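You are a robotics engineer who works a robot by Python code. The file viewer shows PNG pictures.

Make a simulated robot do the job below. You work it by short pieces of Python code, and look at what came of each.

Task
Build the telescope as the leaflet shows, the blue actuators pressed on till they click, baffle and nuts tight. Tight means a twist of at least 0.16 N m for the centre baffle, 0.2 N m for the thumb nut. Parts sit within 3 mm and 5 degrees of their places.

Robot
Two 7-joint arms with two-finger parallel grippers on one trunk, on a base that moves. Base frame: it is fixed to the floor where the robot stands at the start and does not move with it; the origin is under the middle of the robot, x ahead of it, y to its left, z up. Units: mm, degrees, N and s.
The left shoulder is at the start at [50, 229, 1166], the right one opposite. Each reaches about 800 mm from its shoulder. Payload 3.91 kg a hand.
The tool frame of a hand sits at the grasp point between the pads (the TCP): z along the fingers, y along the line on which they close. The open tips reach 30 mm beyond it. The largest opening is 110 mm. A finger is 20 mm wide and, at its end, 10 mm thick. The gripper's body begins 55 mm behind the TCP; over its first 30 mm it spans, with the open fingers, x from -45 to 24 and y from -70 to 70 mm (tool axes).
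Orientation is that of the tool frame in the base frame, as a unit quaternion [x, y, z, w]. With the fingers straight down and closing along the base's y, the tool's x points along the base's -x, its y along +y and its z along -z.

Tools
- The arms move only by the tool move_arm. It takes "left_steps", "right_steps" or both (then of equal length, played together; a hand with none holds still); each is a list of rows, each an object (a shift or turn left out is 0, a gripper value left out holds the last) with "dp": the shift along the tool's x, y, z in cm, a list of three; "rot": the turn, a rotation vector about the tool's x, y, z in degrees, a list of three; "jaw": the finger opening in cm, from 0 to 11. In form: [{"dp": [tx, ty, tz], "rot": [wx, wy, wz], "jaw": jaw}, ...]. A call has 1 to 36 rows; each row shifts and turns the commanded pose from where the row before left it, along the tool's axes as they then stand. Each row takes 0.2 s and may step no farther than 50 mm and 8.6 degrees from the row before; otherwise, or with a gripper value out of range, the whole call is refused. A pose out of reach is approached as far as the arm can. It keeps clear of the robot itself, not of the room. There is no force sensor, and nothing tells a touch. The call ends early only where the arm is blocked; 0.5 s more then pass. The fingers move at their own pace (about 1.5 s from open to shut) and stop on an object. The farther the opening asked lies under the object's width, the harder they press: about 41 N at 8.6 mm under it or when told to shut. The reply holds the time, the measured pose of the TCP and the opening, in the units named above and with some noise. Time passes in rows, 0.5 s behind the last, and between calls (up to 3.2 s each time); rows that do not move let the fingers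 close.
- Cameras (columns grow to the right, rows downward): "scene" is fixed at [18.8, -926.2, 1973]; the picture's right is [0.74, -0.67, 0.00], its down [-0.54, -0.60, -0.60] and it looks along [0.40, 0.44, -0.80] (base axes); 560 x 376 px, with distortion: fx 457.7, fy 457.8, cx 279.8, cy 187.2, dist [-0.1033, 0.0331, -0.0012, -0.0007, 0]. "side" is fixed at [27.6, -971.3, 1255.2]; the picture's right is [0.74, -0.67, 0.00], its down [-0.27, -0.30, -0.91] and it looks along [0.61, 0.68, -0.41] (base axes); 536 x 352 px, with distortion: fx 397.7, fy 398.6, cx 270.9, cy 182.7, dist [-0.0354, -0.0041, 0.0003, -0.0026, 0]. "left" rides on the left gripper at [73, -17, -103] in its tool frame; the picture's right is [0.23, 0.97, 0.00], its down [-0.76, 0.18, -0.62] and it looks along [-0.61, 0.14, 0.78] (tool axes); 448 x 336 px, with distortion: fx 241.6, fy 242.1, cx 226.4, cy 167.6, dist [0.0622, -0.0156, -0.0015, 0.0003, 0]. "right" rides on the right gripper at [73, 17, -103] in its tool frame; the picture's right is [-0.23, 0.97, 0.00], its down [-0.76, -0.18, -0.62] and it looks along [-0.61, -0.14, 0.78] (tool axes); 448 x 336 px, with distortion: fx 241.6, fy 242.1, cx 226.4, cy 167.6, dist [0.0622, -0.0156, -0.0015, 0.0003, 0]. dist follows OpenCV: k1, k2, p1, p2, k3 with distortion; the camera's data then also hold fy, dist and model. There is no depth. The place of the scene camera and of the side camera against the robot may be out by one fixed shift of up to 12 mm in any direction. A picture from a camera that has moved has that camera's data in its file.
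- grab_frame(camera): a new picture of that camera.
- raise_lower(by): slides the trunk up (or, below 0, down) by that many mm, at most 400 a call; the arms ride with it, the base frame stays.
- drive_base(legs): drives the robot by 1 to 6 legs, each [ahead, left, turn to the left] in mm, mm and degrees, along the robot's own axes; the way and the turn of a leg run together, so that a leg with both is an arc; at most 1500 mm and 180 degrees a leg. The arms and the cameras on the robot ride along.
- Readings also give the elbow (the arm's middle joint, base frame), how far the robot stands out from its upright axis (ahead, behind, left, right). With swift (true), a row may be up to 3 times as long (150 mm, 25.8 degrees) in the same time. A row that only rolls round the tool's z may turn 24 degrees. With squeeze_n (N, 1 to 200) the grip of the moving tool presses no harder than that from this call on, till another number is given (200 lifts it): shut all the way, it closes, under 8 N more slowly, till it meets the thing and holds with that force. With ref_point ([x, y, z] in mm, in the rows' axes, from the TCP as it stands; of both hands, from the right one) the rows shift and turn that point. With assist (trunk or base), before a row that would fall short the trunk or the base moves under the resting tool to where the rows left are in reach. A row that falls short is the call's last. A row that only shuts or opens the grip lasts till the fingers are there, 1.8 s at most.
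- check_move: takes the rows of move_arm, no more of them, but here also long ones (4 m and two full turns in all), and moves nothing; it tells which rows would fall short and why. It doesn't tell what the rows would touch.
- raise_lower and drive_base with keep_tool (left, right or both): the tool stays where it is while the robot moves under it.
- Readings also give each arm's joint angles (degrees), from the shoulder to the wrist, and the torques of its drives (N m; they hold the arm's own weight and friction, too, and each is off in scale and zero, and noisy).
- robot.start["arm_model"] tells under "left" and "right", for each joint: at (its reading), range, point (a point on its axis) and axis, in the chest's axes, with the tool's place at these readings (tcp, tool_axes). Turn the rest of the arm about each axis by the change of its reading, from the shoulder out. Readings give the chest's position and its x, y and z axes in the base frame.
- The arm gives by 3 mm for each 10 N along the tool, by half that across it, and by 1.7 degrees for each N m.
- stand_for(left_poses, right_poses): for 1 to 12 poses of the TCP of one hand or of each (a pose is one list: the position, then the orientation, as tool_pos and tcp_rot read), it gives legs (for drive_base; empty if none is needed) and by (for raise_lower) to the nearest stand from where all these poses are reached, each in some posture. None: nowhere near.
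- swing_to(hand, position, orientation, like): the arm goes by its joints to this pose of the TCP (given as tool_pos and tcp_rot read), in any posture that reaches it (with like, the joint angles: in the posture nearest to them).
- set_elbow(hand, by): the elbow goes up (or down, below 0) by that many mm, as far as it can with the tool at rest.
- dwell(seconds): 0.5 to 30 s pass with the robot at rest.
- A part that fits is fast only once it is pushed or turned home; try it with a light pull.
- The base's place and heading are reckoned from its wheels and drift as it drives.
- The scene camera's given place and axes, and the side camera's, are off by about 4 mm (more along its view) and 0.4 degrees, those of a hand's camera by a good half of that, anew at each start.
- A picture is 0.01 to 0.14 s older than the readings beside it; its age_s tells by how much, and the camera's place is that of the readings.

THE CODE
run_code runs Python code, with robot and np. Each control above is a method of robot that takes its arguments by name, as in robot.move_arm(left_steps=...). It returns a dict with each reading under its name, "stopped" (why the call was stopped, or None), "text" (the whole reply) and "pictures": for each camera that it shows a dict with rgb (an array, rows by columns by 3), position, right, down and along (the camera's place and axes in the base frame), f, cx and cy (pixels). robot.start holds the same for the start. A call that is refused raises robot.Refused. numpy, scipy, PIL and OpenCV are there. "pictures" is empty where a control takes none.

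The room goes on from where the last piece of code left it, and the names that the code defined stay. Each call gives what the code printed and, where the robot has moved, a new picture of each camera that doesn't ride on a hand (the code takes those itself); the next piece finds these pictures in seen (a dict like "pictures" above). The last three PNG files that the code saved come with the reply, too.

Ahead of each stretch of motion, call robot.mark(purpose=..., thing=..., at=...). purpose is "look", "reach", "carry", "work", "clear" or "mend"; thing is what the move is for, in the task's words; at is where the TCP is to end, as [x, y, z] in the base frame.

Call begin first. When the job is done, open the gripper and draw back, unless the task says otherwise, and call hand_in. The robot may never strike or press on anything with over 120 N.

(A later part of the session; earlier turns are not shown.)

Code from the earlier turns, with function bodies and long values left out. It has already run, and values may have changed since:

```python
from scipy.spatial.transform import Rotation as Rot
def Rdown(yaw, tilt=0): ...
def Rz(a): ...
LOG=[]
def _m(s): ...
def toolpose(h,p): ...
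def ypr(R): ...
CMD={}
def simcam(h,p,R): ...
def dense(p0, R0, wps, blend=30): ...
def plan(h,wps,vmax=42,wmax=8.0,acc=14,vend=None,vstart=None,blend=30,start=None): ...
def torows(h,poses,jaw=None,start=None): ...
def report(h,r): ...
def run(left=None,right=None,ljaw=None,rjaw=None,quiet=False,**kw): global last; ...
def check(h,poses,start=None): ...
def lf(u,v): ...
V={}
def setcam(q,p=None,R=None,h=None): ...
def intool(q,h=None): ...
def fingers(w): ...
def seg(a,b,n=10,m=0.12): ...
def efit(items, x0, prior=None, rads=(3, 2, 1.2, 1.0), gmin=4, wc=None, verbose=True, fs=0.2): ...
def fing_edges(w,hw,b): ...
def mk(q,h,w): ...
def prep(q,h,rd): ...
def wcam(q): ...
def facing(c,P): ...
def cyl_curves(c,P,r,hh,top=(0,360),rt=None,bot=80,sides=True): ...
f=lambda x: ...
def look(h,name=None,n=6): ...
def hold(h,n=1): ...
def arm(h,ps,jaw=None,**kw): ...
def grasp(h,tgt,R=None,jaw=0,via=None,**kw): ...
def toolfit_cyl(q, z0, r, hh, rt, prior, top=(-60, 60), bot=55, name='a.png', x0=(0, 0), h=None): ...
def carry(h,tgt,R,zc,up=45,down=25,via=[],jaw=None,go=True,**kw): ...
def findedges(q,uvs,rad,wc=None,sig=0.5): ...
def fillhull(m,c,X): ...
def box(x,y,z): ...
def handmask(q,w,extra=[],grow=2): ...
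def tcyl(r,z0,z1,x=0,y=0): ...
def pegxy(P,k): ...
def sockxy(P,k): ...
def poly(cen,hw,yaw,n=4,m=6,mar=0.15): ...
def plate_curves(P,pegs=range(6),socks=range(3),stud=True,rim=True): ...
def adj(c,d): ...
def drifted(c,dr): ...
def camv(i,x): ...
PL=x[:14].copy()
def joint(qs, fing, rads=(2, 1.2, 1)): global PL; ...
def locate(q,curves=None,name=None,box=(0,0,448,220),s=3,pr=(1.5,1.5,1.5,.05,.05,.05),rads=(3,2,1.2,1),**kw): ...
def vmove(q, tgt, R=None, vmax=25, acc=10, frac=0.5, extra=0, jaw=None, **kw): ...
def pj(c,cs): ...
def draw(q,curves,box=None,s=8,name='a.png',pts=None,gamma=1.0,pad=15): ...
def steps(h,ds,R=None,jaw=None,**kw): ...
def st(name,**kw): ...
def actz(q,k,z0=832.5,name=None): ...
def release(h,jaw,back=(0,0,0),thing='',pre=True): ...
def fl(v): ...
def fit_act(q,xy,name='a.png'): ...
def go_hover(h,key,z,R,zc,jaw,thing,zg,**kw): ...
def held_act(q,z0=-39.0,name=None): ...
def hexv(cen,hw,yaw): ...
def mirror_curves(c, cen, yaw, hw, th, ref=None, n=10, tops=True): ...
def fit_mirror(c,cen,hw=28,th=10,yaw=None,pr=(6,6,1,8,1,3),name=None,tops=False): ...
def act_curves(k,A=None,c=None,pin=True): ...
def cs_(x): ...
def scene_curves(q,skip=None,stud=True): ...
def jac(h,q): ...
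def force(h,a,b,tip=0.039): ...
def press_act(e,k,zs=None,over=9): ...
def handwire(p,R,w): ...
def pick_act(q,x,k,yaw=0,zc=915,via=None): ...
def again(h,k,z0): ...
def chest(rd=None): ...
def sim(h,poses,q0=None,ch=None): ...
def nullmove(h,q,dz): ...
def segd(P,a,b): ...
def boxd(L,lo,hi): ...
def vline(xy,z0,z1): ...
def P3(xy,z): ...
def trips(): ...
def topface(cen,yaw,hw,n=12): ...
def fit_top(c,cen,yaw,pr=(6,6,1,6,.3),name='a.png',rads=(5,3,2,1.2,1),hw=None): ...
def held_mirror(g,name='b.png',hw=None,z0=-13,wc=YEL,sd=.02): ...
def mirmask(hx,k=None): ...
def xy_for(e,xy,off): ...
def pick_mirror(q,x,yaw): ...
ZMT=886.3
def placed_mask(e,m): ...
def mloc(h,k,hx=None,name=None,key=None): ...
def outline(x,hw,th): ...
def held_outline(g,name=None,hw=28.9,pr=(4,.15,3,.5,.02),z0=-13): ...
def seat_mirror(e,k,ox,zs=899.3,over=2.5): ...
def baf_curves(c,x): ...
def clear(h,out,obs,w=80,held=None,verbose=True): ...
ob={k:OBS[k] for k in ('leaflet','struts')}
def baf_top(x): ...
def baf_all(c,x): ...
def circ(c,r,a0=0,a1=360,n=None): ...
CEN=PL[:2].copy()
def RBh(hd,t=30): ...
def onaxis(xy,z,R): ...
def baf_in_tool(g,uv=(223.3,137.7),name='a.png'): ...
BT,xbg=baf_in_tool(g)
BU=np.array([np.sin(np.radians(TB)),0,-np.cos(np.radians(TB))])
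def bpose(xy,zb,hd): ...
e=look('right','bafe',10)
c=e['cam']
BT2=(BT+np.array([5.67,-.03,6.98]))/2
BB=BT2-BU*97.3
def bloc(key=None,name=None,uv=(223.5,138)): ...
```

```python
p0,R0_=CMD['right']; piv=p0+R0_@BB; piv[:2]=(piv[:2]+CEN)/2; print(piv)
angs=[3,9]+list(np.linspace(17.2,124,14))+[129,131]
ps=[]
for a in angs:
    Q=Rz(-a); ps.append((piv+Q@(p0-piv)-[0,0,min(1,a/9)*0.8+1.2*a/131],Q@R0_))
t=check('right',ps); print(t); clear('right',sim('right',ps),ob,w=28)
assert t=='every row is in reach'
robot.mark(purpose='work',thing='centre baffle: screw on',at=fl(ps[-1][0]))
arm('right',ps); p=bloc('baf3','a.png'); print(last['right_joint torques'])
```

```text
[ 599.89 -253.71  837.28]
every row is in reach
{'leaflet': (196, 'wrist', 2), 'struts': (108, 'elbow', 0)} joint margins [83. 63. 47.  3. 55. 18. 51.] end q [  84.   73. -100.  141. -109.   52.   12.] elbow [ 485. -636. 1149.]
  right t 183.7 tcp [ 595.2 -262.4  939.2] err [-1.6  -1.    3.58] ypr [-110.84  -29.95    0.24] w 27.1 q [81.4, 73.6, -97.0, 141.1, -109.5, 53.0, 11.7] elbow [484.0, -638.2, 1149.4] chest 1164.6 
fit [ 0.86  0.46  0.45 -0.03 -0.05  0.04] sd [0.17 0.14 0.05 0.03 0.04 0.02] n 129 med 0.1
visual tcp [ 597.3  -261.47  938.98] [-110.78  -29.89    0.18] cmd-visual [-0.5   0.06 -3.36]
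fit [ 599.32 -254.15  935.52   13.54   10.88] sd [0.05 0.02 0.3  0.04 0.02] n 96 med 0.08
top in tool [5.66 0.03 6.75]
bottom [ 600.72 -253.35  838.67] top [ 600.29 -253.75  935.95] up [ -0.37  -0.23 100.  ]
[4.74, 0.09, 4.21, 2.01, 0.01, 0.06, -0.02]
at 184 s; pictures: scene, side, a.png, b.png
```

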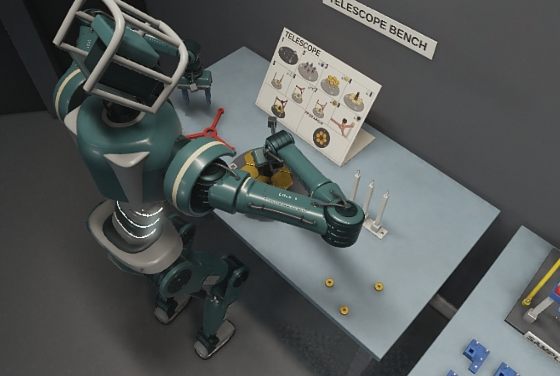

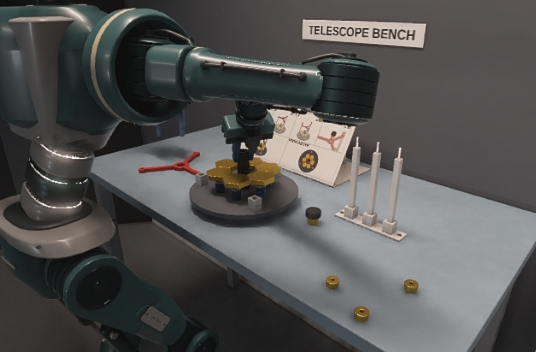

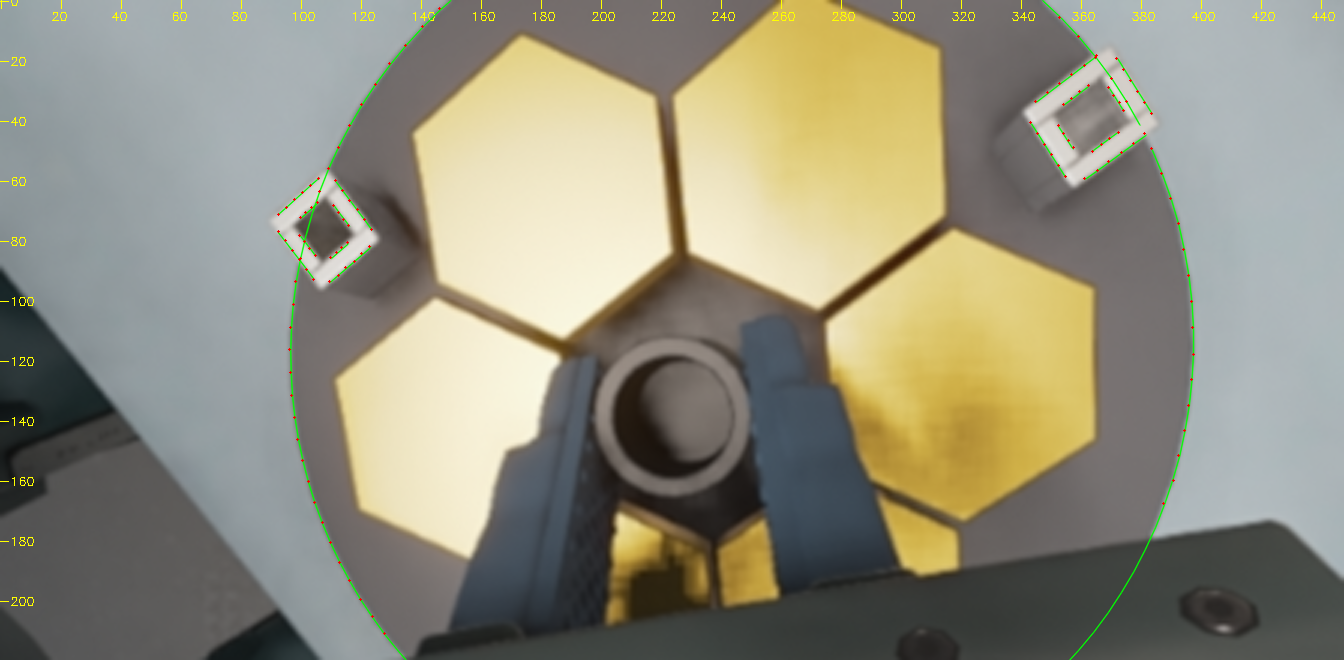

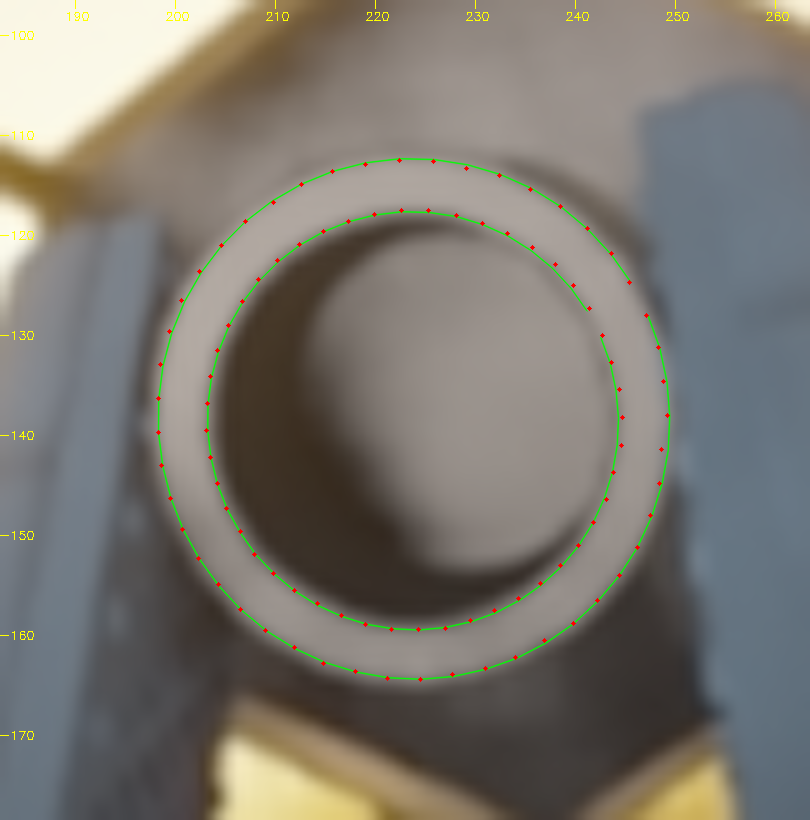

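```python
release('right',44,(0,0,2.6),'centre baffle')
p0,R0_=CMD['right']; offv=np.array([-0.5,0.0,-0.7])
top=P3(CEN,936)+offv; ps=[]
N=11; u=(1-np.cos(np.linspace(0,np.pi,N+1)))/2; u=0.55*np.linspace(0,1,N+1)+0.45*u
t0=R0_.T@(top-p0); t1=np.array([0,0,8.0]); y0=ypr(R0_)
for s in u[1:]:
    f=min(1,s/0.6); R=Rdown(y0[0]+(66-y0[0])*s,y0[1]*(1-f)); ps.append((top-R@(t0*(1-f)+t1*f),R))
print(max(np.degrees(Rot.from_matrix(a[1].T@b[1]).magnitude()) for a,b in zip([CMD['right']]+ps,ps)))
o=sim('right',ps); clear('right',o,{'b':(vline(CEN,840,922),14)},w=44); t=check('right',ps); print(t)
assert t=='every row is in reach'
robot.mark(purpose='reach',thing='centre baffle: upright grip for screwing',at=fl(ps[-1][0]))
arm('right',ps,swift=True)
def ringloc(key=None,name='a.png',w=44):
    p=look('right',key,6); c=intool(p); m=handmask(p,p['w'],[tcyl(17,5,110)]); p['mask']=m
    cs=plate_curves(PL,pegs=[],stud=False); m2=placed_mask(p,m); 
    mc=[e for k in range(6) for e in topface(P3(pegxy(PL,k),ZMT),33.64,28.4,8)]
    cw=wcam(p); uv=np.vstack(pj(cw,cs)).round().astype(int); ok=(uv[:,0]>=0)&(uv[:,0]<448)&(uv[:,1]>=0)&(uv[:,1]<336)
    hid=np.zeros(len(uv),bool); hid[ok]=m2[uv[ok,1],uv[ok,0]]>0; hid=np.split(hid,np.cumsum([len(c_) for c_ in cs])[:-1])
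    cs2=[]
    for c_,h_ in zip(cs,hid):
        idx=np.where(~h_)[0]
        for run_ in np.split(idx,np.where(np.diff(idx)>1)[0]+1):
            if len(run_)>=3: cs2.append(c_[run_])
    locate(p,cs2+mc,name=name)
    c=dict(p['cam']); c['mask']=None
    x,E=efit([(c,lambda x:pj(c,baf_top(x)))],np.r_[CEN,BTZ,13.57,10.88],[1,1,3,.02,.02],rads=(3,2,1),gmin=2); draw(c,baf_top(x),pts=E[0],name='b.png',gamma=0.7)
    p['bt']=x; return p
BTZ=936
p=ringloc('bafv')
```

```text
20.95160252425467
{'b': (8, 'fing', 10)} joint margins [77. 72. 47.  7. 65. 32. 16.] end q [  93.   49. -100.  130.  -93.   83. -156.] elbow [ 581. -551. 1173.]
every row is in reach
  right t 187.0 tcp [ 598.5 -254.5  945.9] err [-1.01 -0.93  2.6 ] ypr [66.17  0.32  0.07] w 44.2 q [94.7, 49.7, -101.9, 130.3, -93.1, 81.5, -155.8] elbow [582.8, -549.3, 1180.1] chest 1164.2 
fit [-0.59 -0.08  0.21  0.06 -0.01 -0.12] sd [0.08 0.08 0.06 0.02 0.02 0.02] n 237 med 0.18
visual tcp [ 598.73 -253.63  944.9 ] [66.18  0.24 -0.  ] cmd-visual [ 0.78  0.06 -1.6 ]
fit [ 599.65 -253.82  936.59   13.6    10.85] sd [0.11 0.13 0.24 0.02 0.02] n 89 med 0.24
at 187 s; pictures: scene, side, a.png, b.png
```

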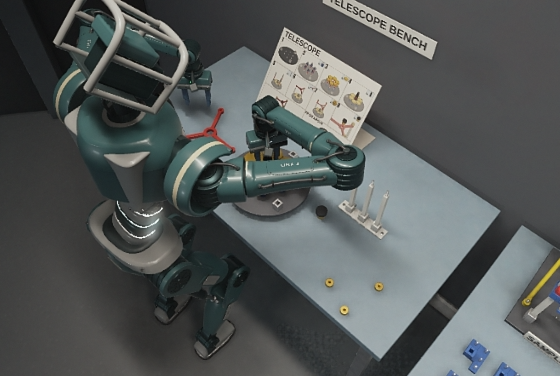

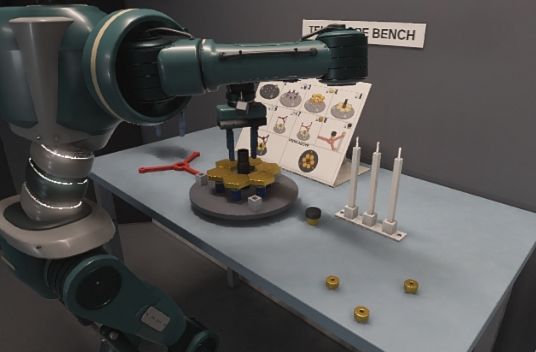

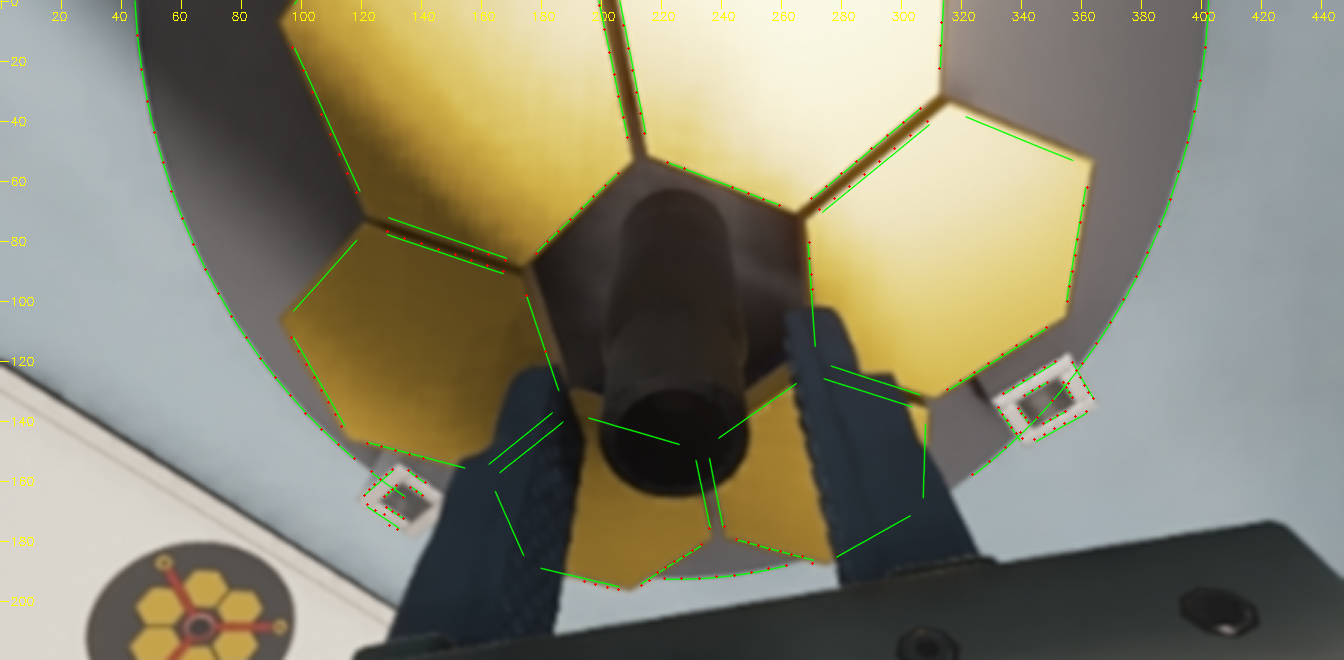

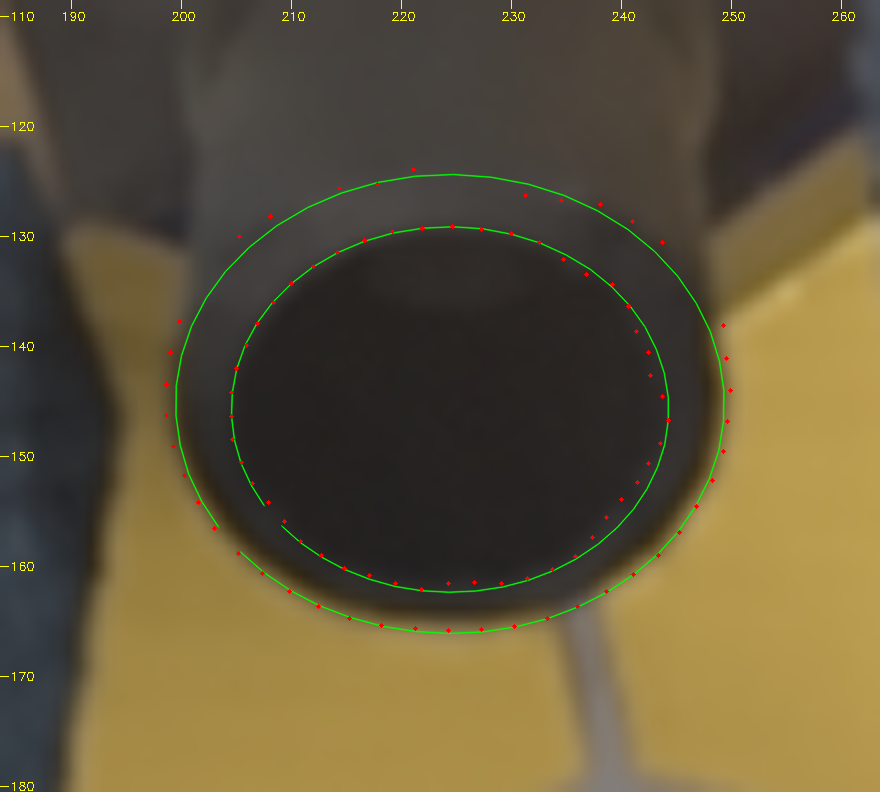

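```python
def rolls(h,total,step=24):
    p,R=CMD[h]; n=int(np.ceil(abs(total)/step-1e-9)); return [(p,R@Rot.from_euler('z',total*(i+1)/n,degrees=True).as_matrix()) for i in range(n)]
def runrows(h,rows,**kw):
    global last
    p,R=CMD[h]
    for row in rows:
        p=p+R@np.array(row.get('dp',[0,0,0]),float)*10; R=R@Rot.from_rotvec(np.radians(row.get('rot',[0,0,0]))).as_matrix()
    r=robot.move_arm(**{h+'_steps':rows},**kw); last=r; CMD[h]=(p,R); LOG.append({k_:v for k_,v in r.items() if k_!='pictures'})
    if r['stopped']: print(r['text'])
    report(h,r); print('   torques',r[h+'_joint torques']); return r
def rollrows(total,step=24):
    n=int(np.ceil(abs(total)/step-1e-9)); return [{'rot':[0,0,total/n]} for i in range(n)]
def wdp(h,d): return fl(CMD[h][1].T@np.array(d,float)/10)
robot.mark(purpose='work',thing='centre baffle: screw on',at=fl(P3(CEN,943)))
d=np.r_[CEN-p['vp'][:2],-1.0]
rows=[{'dp':wdp('right',d),'rot':[0,0,-8]},{'rot':[0,0,-3]},{'jaw':2.2},{'dp':[0,0,0.15]}]+rollrows(334)
r=runrows('right',rows); p=ringloc('bafs1')
```

```text
right t 191.8 tcp [ 598.3 -253.1  943.7] err [-2.49  0.41  2.9 ] ypr [102.91   0.09   0.07] w 26.4 q [89.6, 50.1, -96.7, 129.9, -94.5, 84.7, 166.9] elbow [579.2, -549.6, 1159.6] chest 1164.7 
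   torques [8.81, 0.33, 5.45, 0.35, -0.19, 0.32, 0.04]
fit [-0.04 -0.96  0.02 -0.01 -0.06  0.02] sd [0.07 0.09 0.06 0.03 0.02 0.02] n 225 med 0.18
visual tcp [ 599.77 -253.64  942.82] [103.03   0.17   0.06] cmd-visual [ 1.02  0.13 -2.02]
fit [ 599.92 -253.72  935.31   13.58   10.87] sd [0.04 0.15 0.24 0.02 0.02] n 69 med 0.15
at 192 s; pictures: scene, side, a.png, b.png
```

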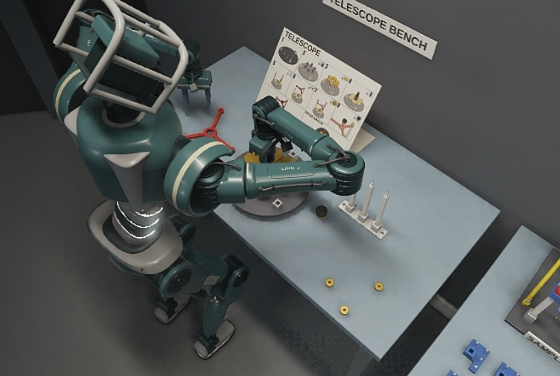

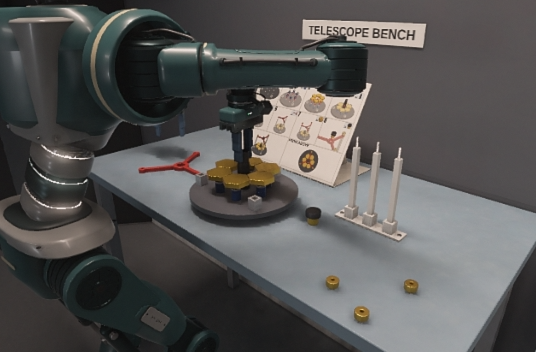

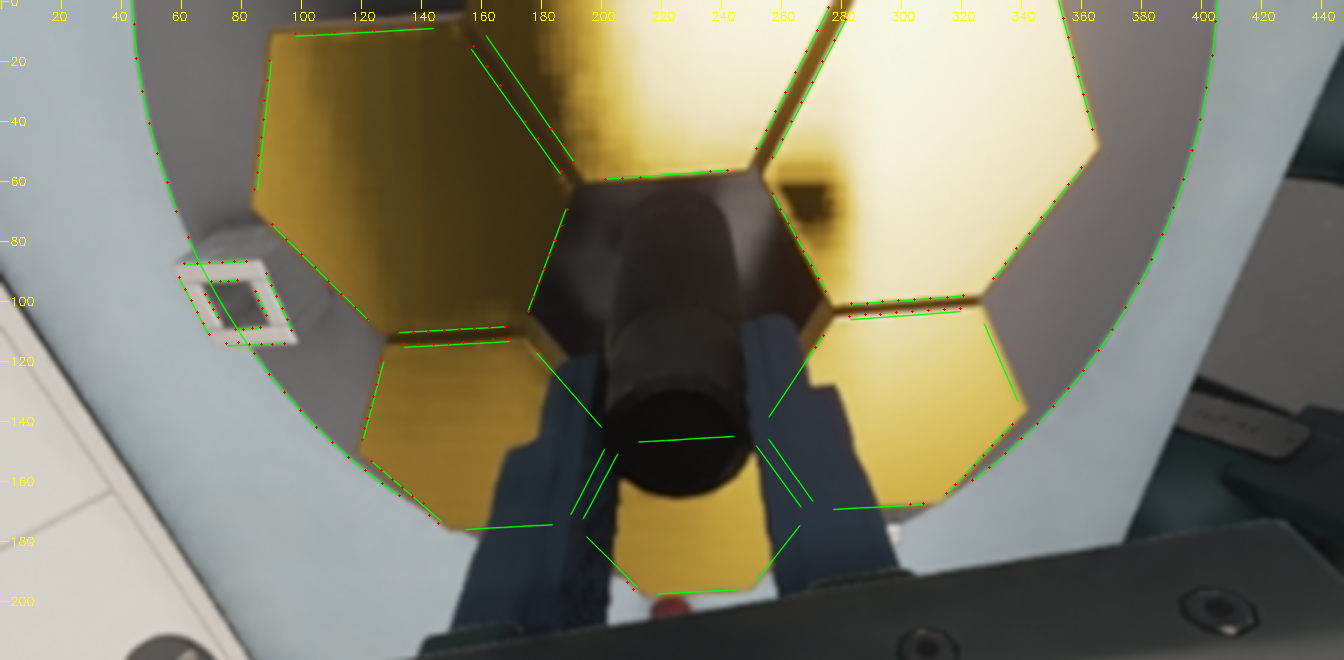

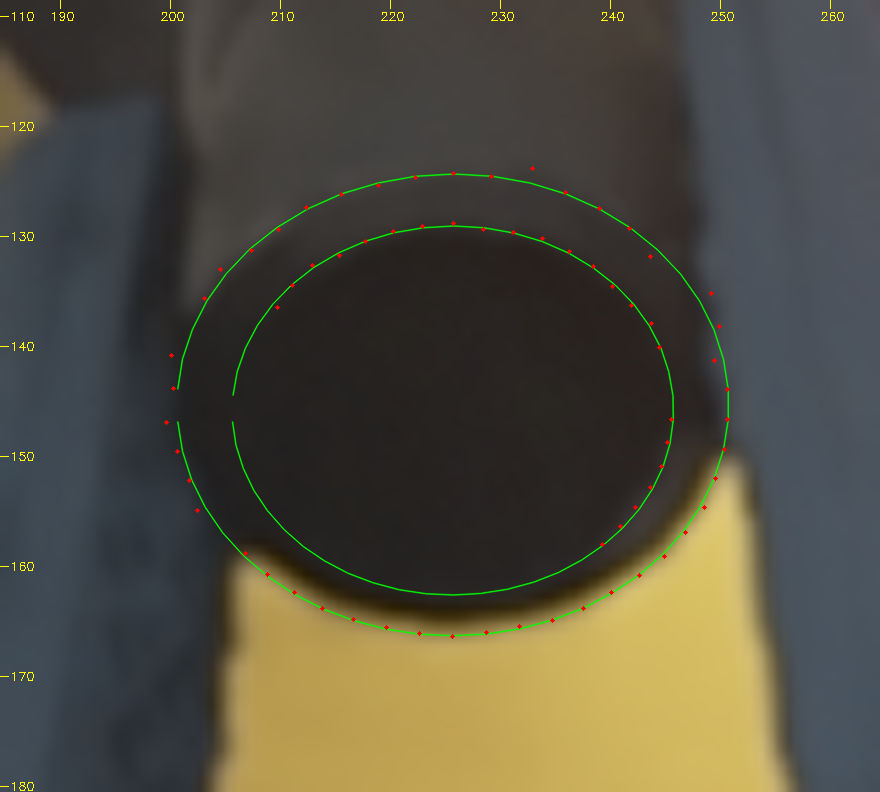

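```python
def stroke(h,total=334,open_=3.6,shut=2.2,down=1.15,pre=(0,0,0),back=None):
    rows=[{'jaw':open_}]+rollrows(-(back or total))
    if np.any(pre): rows.append({'dp':wdp(h,pre)})
    rows+=[{'jaw':shut},{'dp':[0,0,down/10]}]+rollrows(total)
    return runrows(h,rows)
zs=[p['vp'][2]]
for i in range(2):
    robot.mark(purpose='work',thing='centre baffle: screw on',at=fl(P3(CEN,zs[-1]-1.1)))
    r=stroke('right'); p=ringloc(); zs.append(p['vp'][2])
    if abs(r['right_joint torques'][6])>0.12: break
print(zs)
```

```text
right t 199.3 tcp [ 600.5 -252.9  941.4] err [-0.29  0.61  1.75] ypr [103.07   0.23  -0.11] w 26.4 q [89.2, 50.1, -96.5, 130.1, -95.0, 84.7, 167.0] elbow [580.9, -550.7, 1160.0] chest 1164.6 
   torques [9.29, -0.35, 6.24, 1.15, 0.04, 0.06, 0.01]
fit [-1.14 -0.14  0.21 -0.01 -0.01  0.03] sd [0.07 0.09 0.05 0.03 0.02 0.02] n 224 med 0.17
visual tcp [ 599.65 -253.38  941.34] [103.05   0.18  -0.11] cmd-visual [ 1.14 -0.13 -1.69]
fit [ 599.85 -253.72  934.23   13.58   10.87] sd [0.04 0.15 0.23 0.02 0.02] n 70 med 0.17
  right t 206.8 tcp [ 598.7 -253.8  940. ] err [-2.09 -0.29  1.5 ] ypr [103.07   0.16  -0.02] w 27.2 q [88.8, 50.1, -96.6, 130.0, -95.5, 84.8, 166.9] elbow [580.9, -550.7, 1160.0] chest 1164.9 
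   torques [9.31, 0.19, 6.21, 1.09, 0.03, 0.11, 0.04]
fit [ 0.15 -0.66  1.06  0.01 -0.1  -0.03] sd [0.07 0.09 0.05 0.03 0.02 0.02] n 221 med 0.17
visual tcp [ 599.82 -254.02  940.46] [103.16  -0.02  -0.05] cmd-visual [ 0.97  0.51 -1.96]
fit [ 600.73 -255.47  938.38   13.57   10.89] sd [0.04 0.24 0.32 0.02 0.02] n 50 med 0.47
[np.float64(942.8190203550122), np.float64(941.3376585573938), np.float64(940.4564185479053)]
at 207 s; pictures: scene, side, a.png, b.png
```

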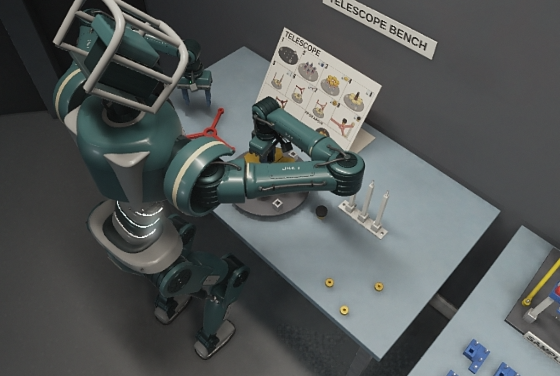

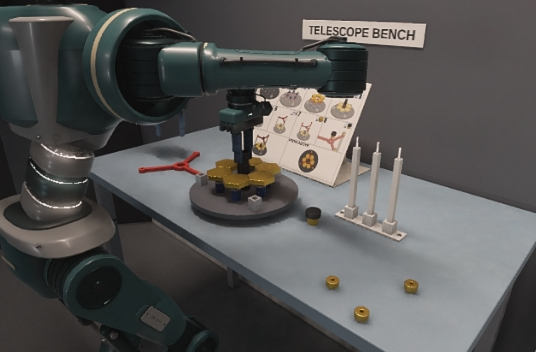

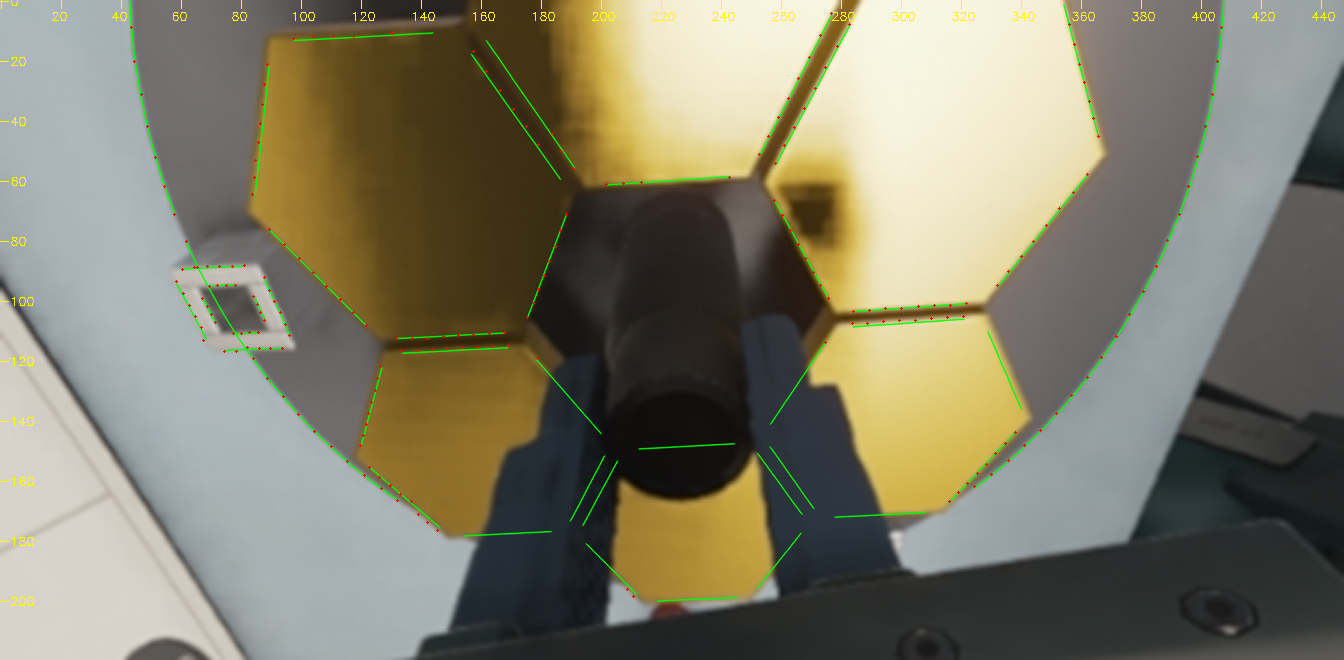

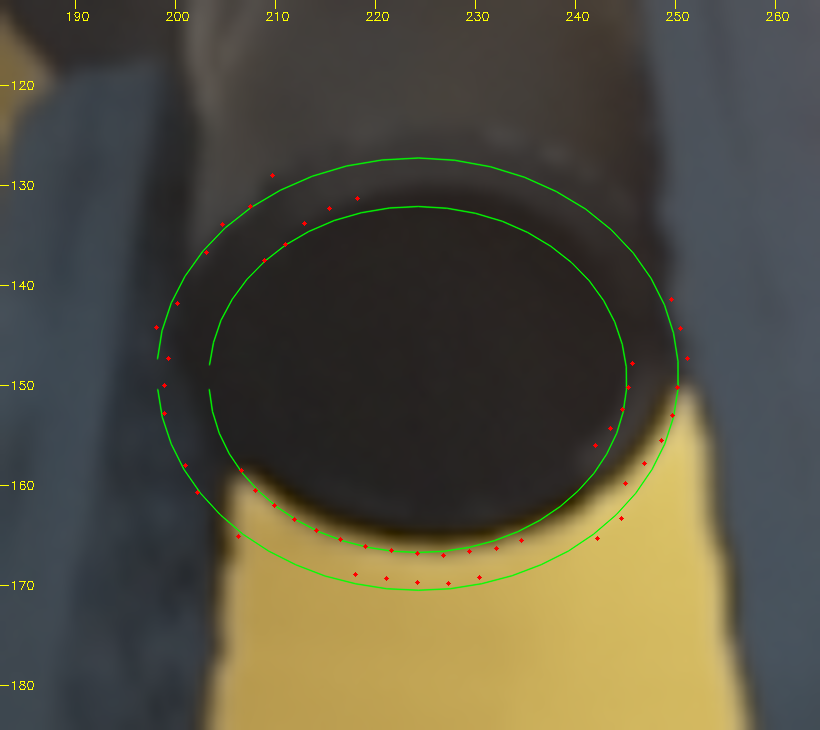

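```python
def btop(p):
    c=dict(p['cam']); c['mask']=None
    x,E=efit([(c,lambda x:pj(c,baf_top(x)))],np.r_[599.9,-253.7,p['vp'][2]-7.3,13.57,10.88],[.05,.05,3,.02,.02],rads=(2,1.5,1),gmin=2,verbose=False); draw(c,baf_top(x),pts=E[0],name='b.png',gamma=0.7); print('top z',x[2]); return x[2]
btop(V['bafv']); btop(V['bafs1']); btop(p)
BTZ=932
robot.mark(purpose='work',thing='centre baffle: screw on',at=fl(P3(CEN,zs[-1]-1.0)))
r=stroke('right',down=1.0); p=ringloc(); zs.append(p['vp'][2]); btop(p)
```

```text
top z 936.2525803281626
top z 935.2757381544492
top z 933.0984687200191
  right t 214.3 tcp [ 599.8 -255.3  938.6] err [-0.99 -1.79  1.1 ] ypr [103.07   0.16  -0.02] w 27.4 q [88.8, 50.3, -96.2, 130.0, -95.2, 85.1, 166.7] elbow [577.0, -555.3, 1155.7] chest 1162.0 
   torques [9.46, -0.51, 6.56, 1.1, -0.05, -0.08, 0.2]
fit [-0.45  0.08  0.44  0.04  0.01  0.09] sd [0.07 0.1  0.06 0.03 0.02 0.02] n 220 med 0.18
visual tcp [ 600.11 -255.1   938.86] [103.23  -0.02  -0.06] cmd-visual [ 0.68  1.6  -1.36]
fit [ 599.75 -253.48  931.75   13.58   10.87] sd [0.04 0.15 0.23 0.02 0.02] n 70 med 0.15
top z 932.0631085436428
at 214 s; pictures: scene, side, a.png, b.png
```

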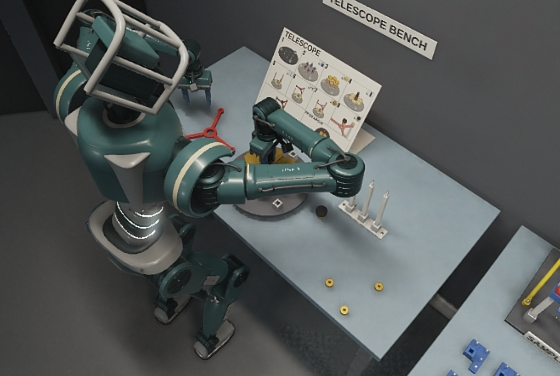

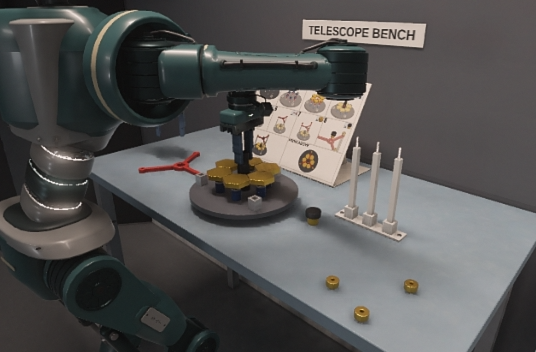

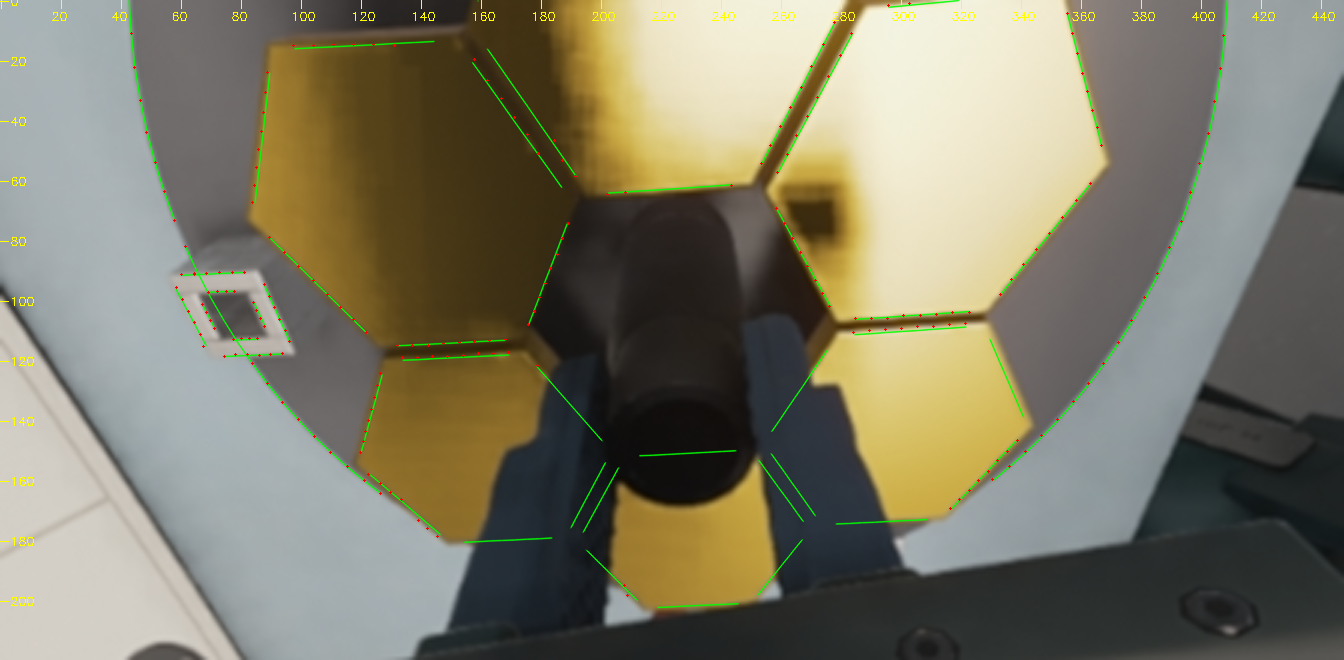

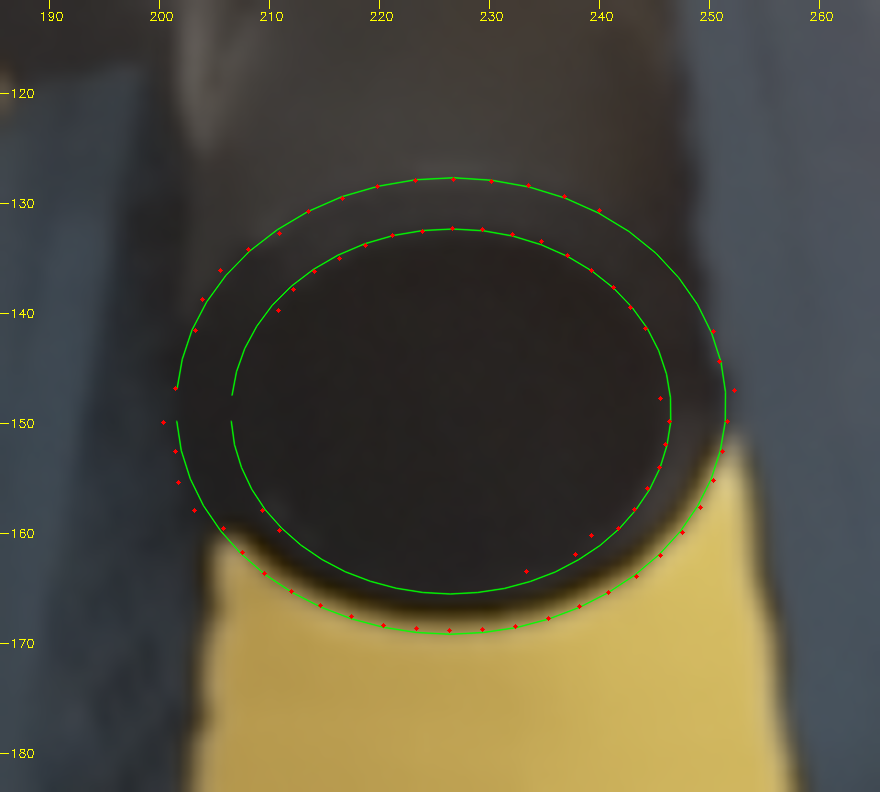

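```python
robot.mark(purpose='work',thing='centre baffle: tighten',at=fl(P3(CEN,938.5)))
r=runrows('right',[{'jaw':3.6}]+rollrows(-96)+[{'jaw':0}])
r=runrows('right',rollrows(40,10)); p=ringloc(); btop(p)
```

```text
right t 216.4 tcp [ 600.6 -253.4  938.4] err [-0.19  0.11  0.9 ] ypr [-160.89    0.02    0.11] w 27.1 q [91.8, 49.7, -99.2, 129.7, -94.0, 83.4, 70.9] elbow [579.7, -550.1, 1166.0] chest 1162.3 
   torques [9.51, -0.51, 6.02, 1.1, 0.09, 0.02, 0.04]
  right t 217.7 tcp [ 599.5 -252.9  938.4] err [-1.29  0.61  0.9 ] ypr [159.27   0.23   0.04] w 27.0 q [90.8, 50.0, -98.3, 129.8, -94.4, 83.7, 110.5] elbow [580.2, -552.1, 1163.5] chest 1163.9 
   torques [10.09, 0.04, 6.13, 1.21, 0.16, 0.07, 0.23]
fit [ 0.66  0.06  0.55 -0.05 -0.05  0.11] sd [0.09 0.08 0.06 0.02 0.03 0.01] n 232 med 0.18
visual tcp [ 600.92 -253.88  938.92] [159.4    0.19   0.06] cmd-visual [-0.13  0.38 -1.42]
fit [ 600.44 -253.67  932.28   13.59   10.86] sd [0.15 0.12 0.26 0.02 0.02] n 83 med 0.32
top z 931.7532749981642
at 218 s; pictures: scene, side, a.png, b.png
```

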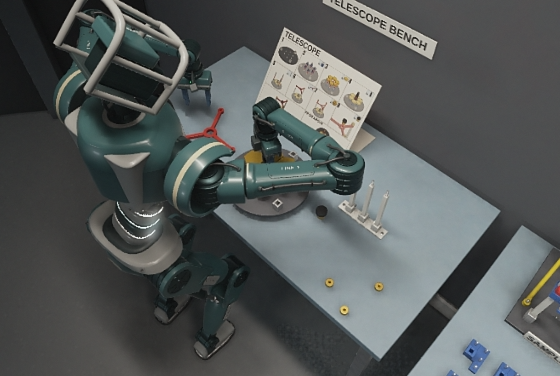

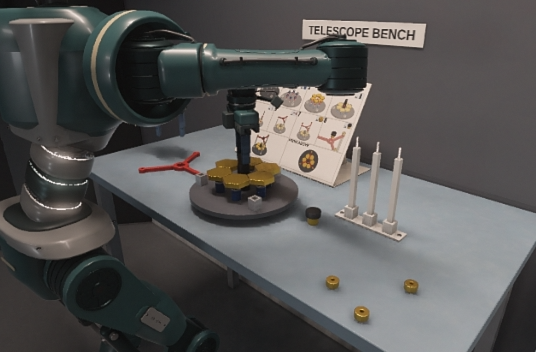

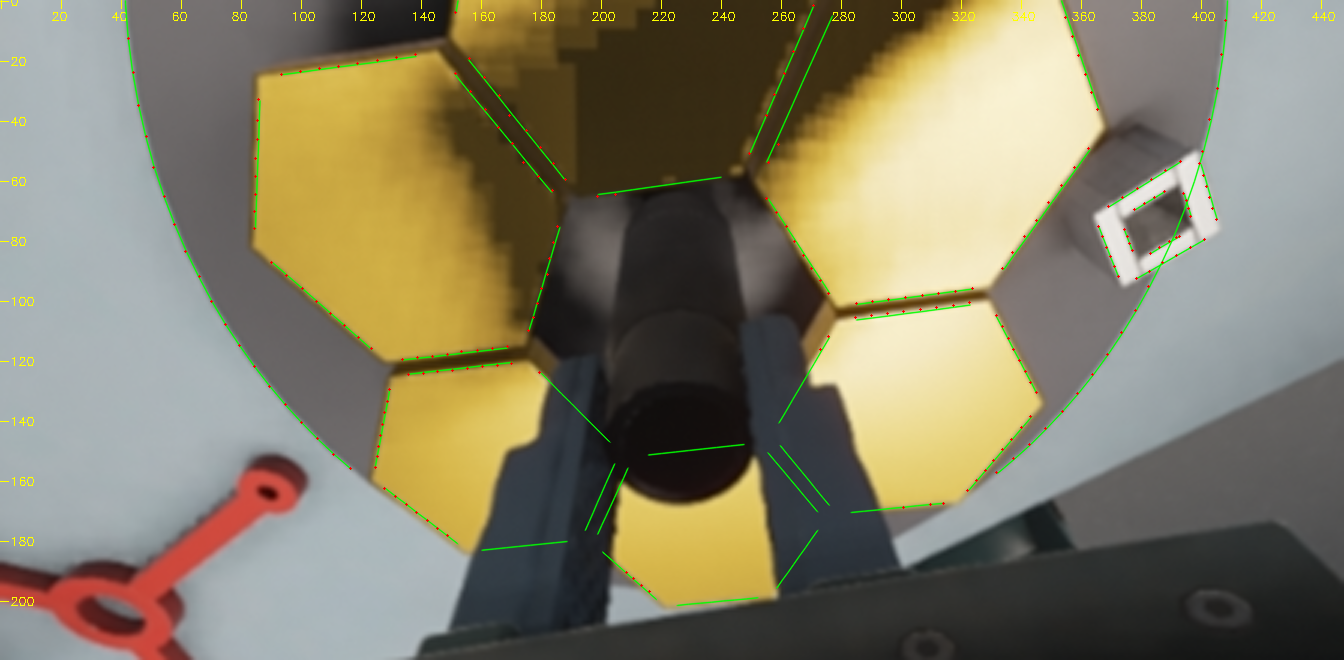

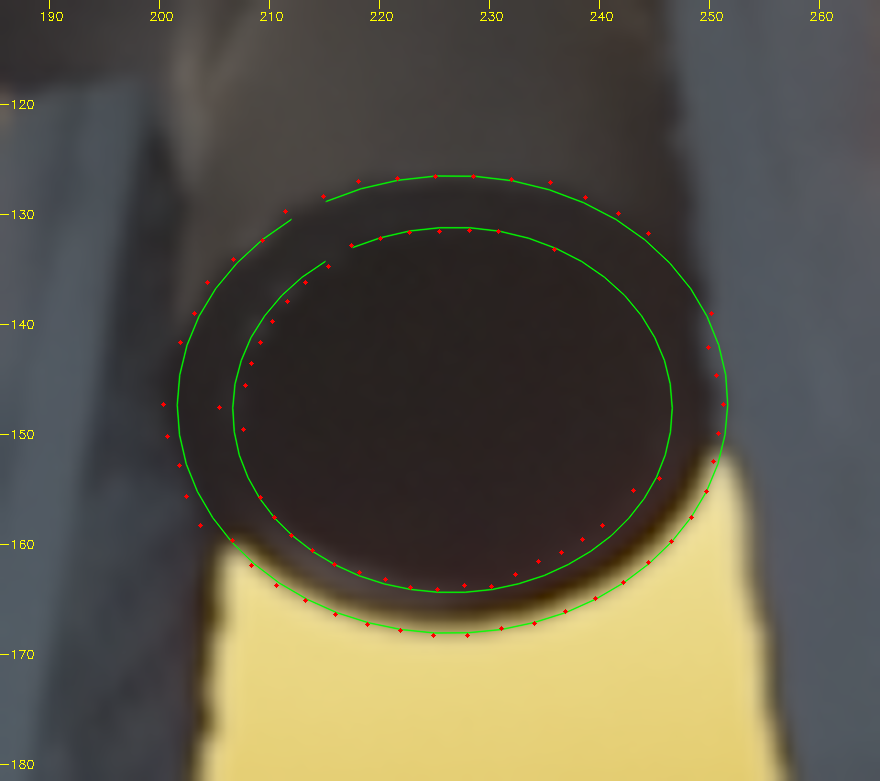

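```python
for l in LOG[-22:]:
    print(l['t'] if 't' in l else '', l['right_grip_width'], l['right_joint angles'][6], l['right_joint torques'], l['right_tool_pos'], np.round(ypr(Rot.from_quat(l['right_tcp_rot']).as_matrix()),2), np.round(ypr(l['cmd']['right'][1]),2) if 'cmd' in l else '')
j7=np.array([l['right_joint torques'][6] for l in LOG]); print(np.round(j7,2))
```

```text
152.6 50.2 -46.2 [13.73, 0.24, 6.17, 0.59, 0.43, -0.38, -0.05] [934.9, -427.7, 943.1] [-127.67  -30.18    0.37] [-128.  -30.    0.]
153.3 50.2 -46.2 [14.4, 0.49, 6.12, 0.57, 0.42, -0.33, -0.02] [935.2, -428.0, 942.5] [-127.7   -30.22    0.25] [-128.  -30.    0.]
156.6 50.2 -46.4 [13.85, 0.03, 6.04, 0.52, 0.44, -0.31, -0.06] [935.2, -428.1, 942.6] [-127.67  -30.18    0.37] [-128.  -30.    0.]
158.9 50.2 -46.4 [14.14, 0.35, 6.11, 0.69, 0.42, -0.32, -0.02] [935.2, -427.9, 942.5] [-127.7   -30.22    0.25] [-128.  -30.    0.]
162.3 50.2 -46.3 [14.02, -0.02, 6.16, 0.41, 0.42, -0.32, -0.04] [935.3, -428.0, 942.5] [-127.7   -30.22    0.25] [-128.  -30.    0.]
163.7 50.2 -46.3 [14.0, 0.31, 6.05, 0.62, 0.41, -0.34, -0.02] [934.9, -427.7, 943.0] [-127.67  -30.18    0.37] [-128.  -30.    0.]
164.4 50.2 -46.3 [14.38, 0.22, 6.11, 0.61, 0.42, -0.31, -0.02] [935.2, -428.0, 942.5] [-127.7   -30.22    0.25] [-128.  -30.    0.]
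168.3 50.2 -46.6 [14.47, 0.27, 6.1, 0.55, 0.42, -0.3, -0.03] [935.2, -427.9, 942.5] [-127.7   -30.22    0.25] [-128.  -30.    0.]
170.3 29.6 -50.4 [15.0, 0.45, 5.59, 0.46, 0.55, -0.26, -0.04] [950.9, -403.3, 894.3] [-128.57  -29.91   -0.4 ] [-128.23  -29.81   -0.32]
172.3 26.9 -50.2 [14.98, 1.28, 5.16, 0.75, 0.4, -0.29, -0.01] [952.7, -403.6, 900.1] [-128.45  -29.89   -0.37] [-128.23  -29.81   -0.32]
177.7 27.1 -123.0 [12.0, 0.09, 6.74, 1.35, 0.53, 0.29, 0.01] [608.1, -252.3, 956.2] [ 20.32 -29.88   0.18] [ 20.   -29.69   0.  ]
179.0 27.1 -123.3 [11.71, -0.73, 6.63, 1.23, 0.54, 0.34, -0.03] [608.1, -249.3, 942.2] [ 20.19 -29.89   0.14] [ 20.   -29.69   0.  ]
179.7 27.1 -123.4 [10.86, -0.57, 5.96, 1.11, 0.35, 0.27, -0.06] [608.3, -251.0, 939.0] [ 20.31 -29.77   0.15] [ 20.   -29.69   0.  ]
183.7 27.1 11.7 [4.74, 0.09, 4.21, 2.01, 0.01, 0.06, -0.02] [595.2, -262.4, 939.2] [-110.84  -29.95    0.24] [-111.    -29.69    0.  ]
184.4 44.2 11.7 [7.09, 0.91, 5.58, 2.34, 0.08, -0.39, -0.05] [596.0, -261.1, 939.7] [-110.84  -29.95    0.24] [-111.    -29.69    0.  ]
187.0 44.2 -155.8 [9.37, -0.18, 6.04, 1.35, 0.05, 0.04, 0.01] [598.5, -254.5, 945.9] [66.17  0.32  0.07] [66. -0.  0.]
191.8 26.4 166.9 [8.81, 0.33, 5.45, 0.35, -0.19, 0.32, 0.04] [598.3, -253.1, 943.7] [102.91   0.09   0.07] 
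199.3 26.4 167.0 [9.29, -0.35, 6.24, 1.15, 0.04, 0.06, 0.01] [600.5, -252.9, 941.4] [103.07   0.23  -0.11] 
206.8 27.2 166.9 [9.31, 0.19, 6.21, 1.09, 0.03, 0.11, 0.04] [598.7, -253.8, 940.0] [103.07   0.16  -0.02] 
214.3 27.4 166.7 [9.46, -0.51, 6.56, 1.1, -0.05, -0.08, 0.2] [599.8, -255.3, 938.6] [103.07   0.16  -0.02] 
216.4 27.1 70.9 [9.51, -0.51, 6.02, 1.1, 0.09, 0.02, 0.04] [600.6, -253.4, 938.4] [-160.89    0.02    0.11] 
217.7 27.0 110.5 [10.09, 0.04, 6.13, 1.21, 0.16, 0.07, 0.23] [599.5, -252.9, 938.4] [159.27   0.23   0.04] 
[-0.02 -0.02 -0.02 -0.02 -0.04  0.   -0.03 -0.03 -0.03 -0.02  0.   -0.02 -0.02 -0.01 -0.04 -0.02  0.   -0.02 -0.02 -0.02 -0.04 -0.02  0.01 -0.01 -0.02 -0.01
 -0.05 -0.02  0.02  0.   -0.04 -0.02  0.    0.02 -0.02  0.07 -0.03  0.02 -0.02  0.01  0.04  0.   -0.03  0.06 -0.06 -0.04 -0.06 -0.02 -0.02  0.    0.04 -0.03
 -0.05 -0.06 -0.02  0.02  0.03 -0.04  0.   -0.01  0.02 -0.07  0.01 -0.01 -0.01  0.   -0.02 -0.01  0.01 -0.02  0.   -0.04 -0.01 -0.03 -0.03 -0.04 -0.05 -0.02
 -0.06 -0.02 -0.04 -0.02 -0.02 -0.03 -0.04 -0.01  0.01 -0.03 -0.06 -0.02 -0.05  0.01  0.04  0.01  0.04  0.2   0.04  0.23]
at 218 s; pictures: none, as the robot has not moved
```

```python
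a=look('right','bt_a',6)
robot.mark(purpose='work',thing='centre baffle',at=[float(v) for v in CMD['right'][0]])
r=runrows('right',rollrows(24,12),squeeze_n=200)
print(r['right_joint angles'],r['right_grip_width'])
b=look('right','bt_b',6)
from PIL import Image
im=np.hstack([a['rgb'][60:300,100:340],b['rgb'][60:300,100:340]]).astype(float)
im=(255*(np.clip(im,0,255)/255)**0.6).astype(np.uint8)
Image.fromarray(im).resize((1440,720),Image.BICUBIC).save('a.png')
```

```text
right t 218.5 tcp [ 599.  -252.6  938.5] err [-1.79  0.91  1.  ] ypr [135.59   0.06   0.15] w 26.9 q [89.6, 50.0, -97.1, 129.8, -94.8, 84.5, 134.5] elbow [579.4, -554.3, 1155.1] chest 1163.9 
   torques [9.57, -0.2, 6.65, 0.14, -0.11, -0.23, 0.34]
[89.6, 50.0, -97.1, 129.8, -94.8, 84.5, 134.5] 26.9
at 218 s; pictures: scene, side, a.png
```

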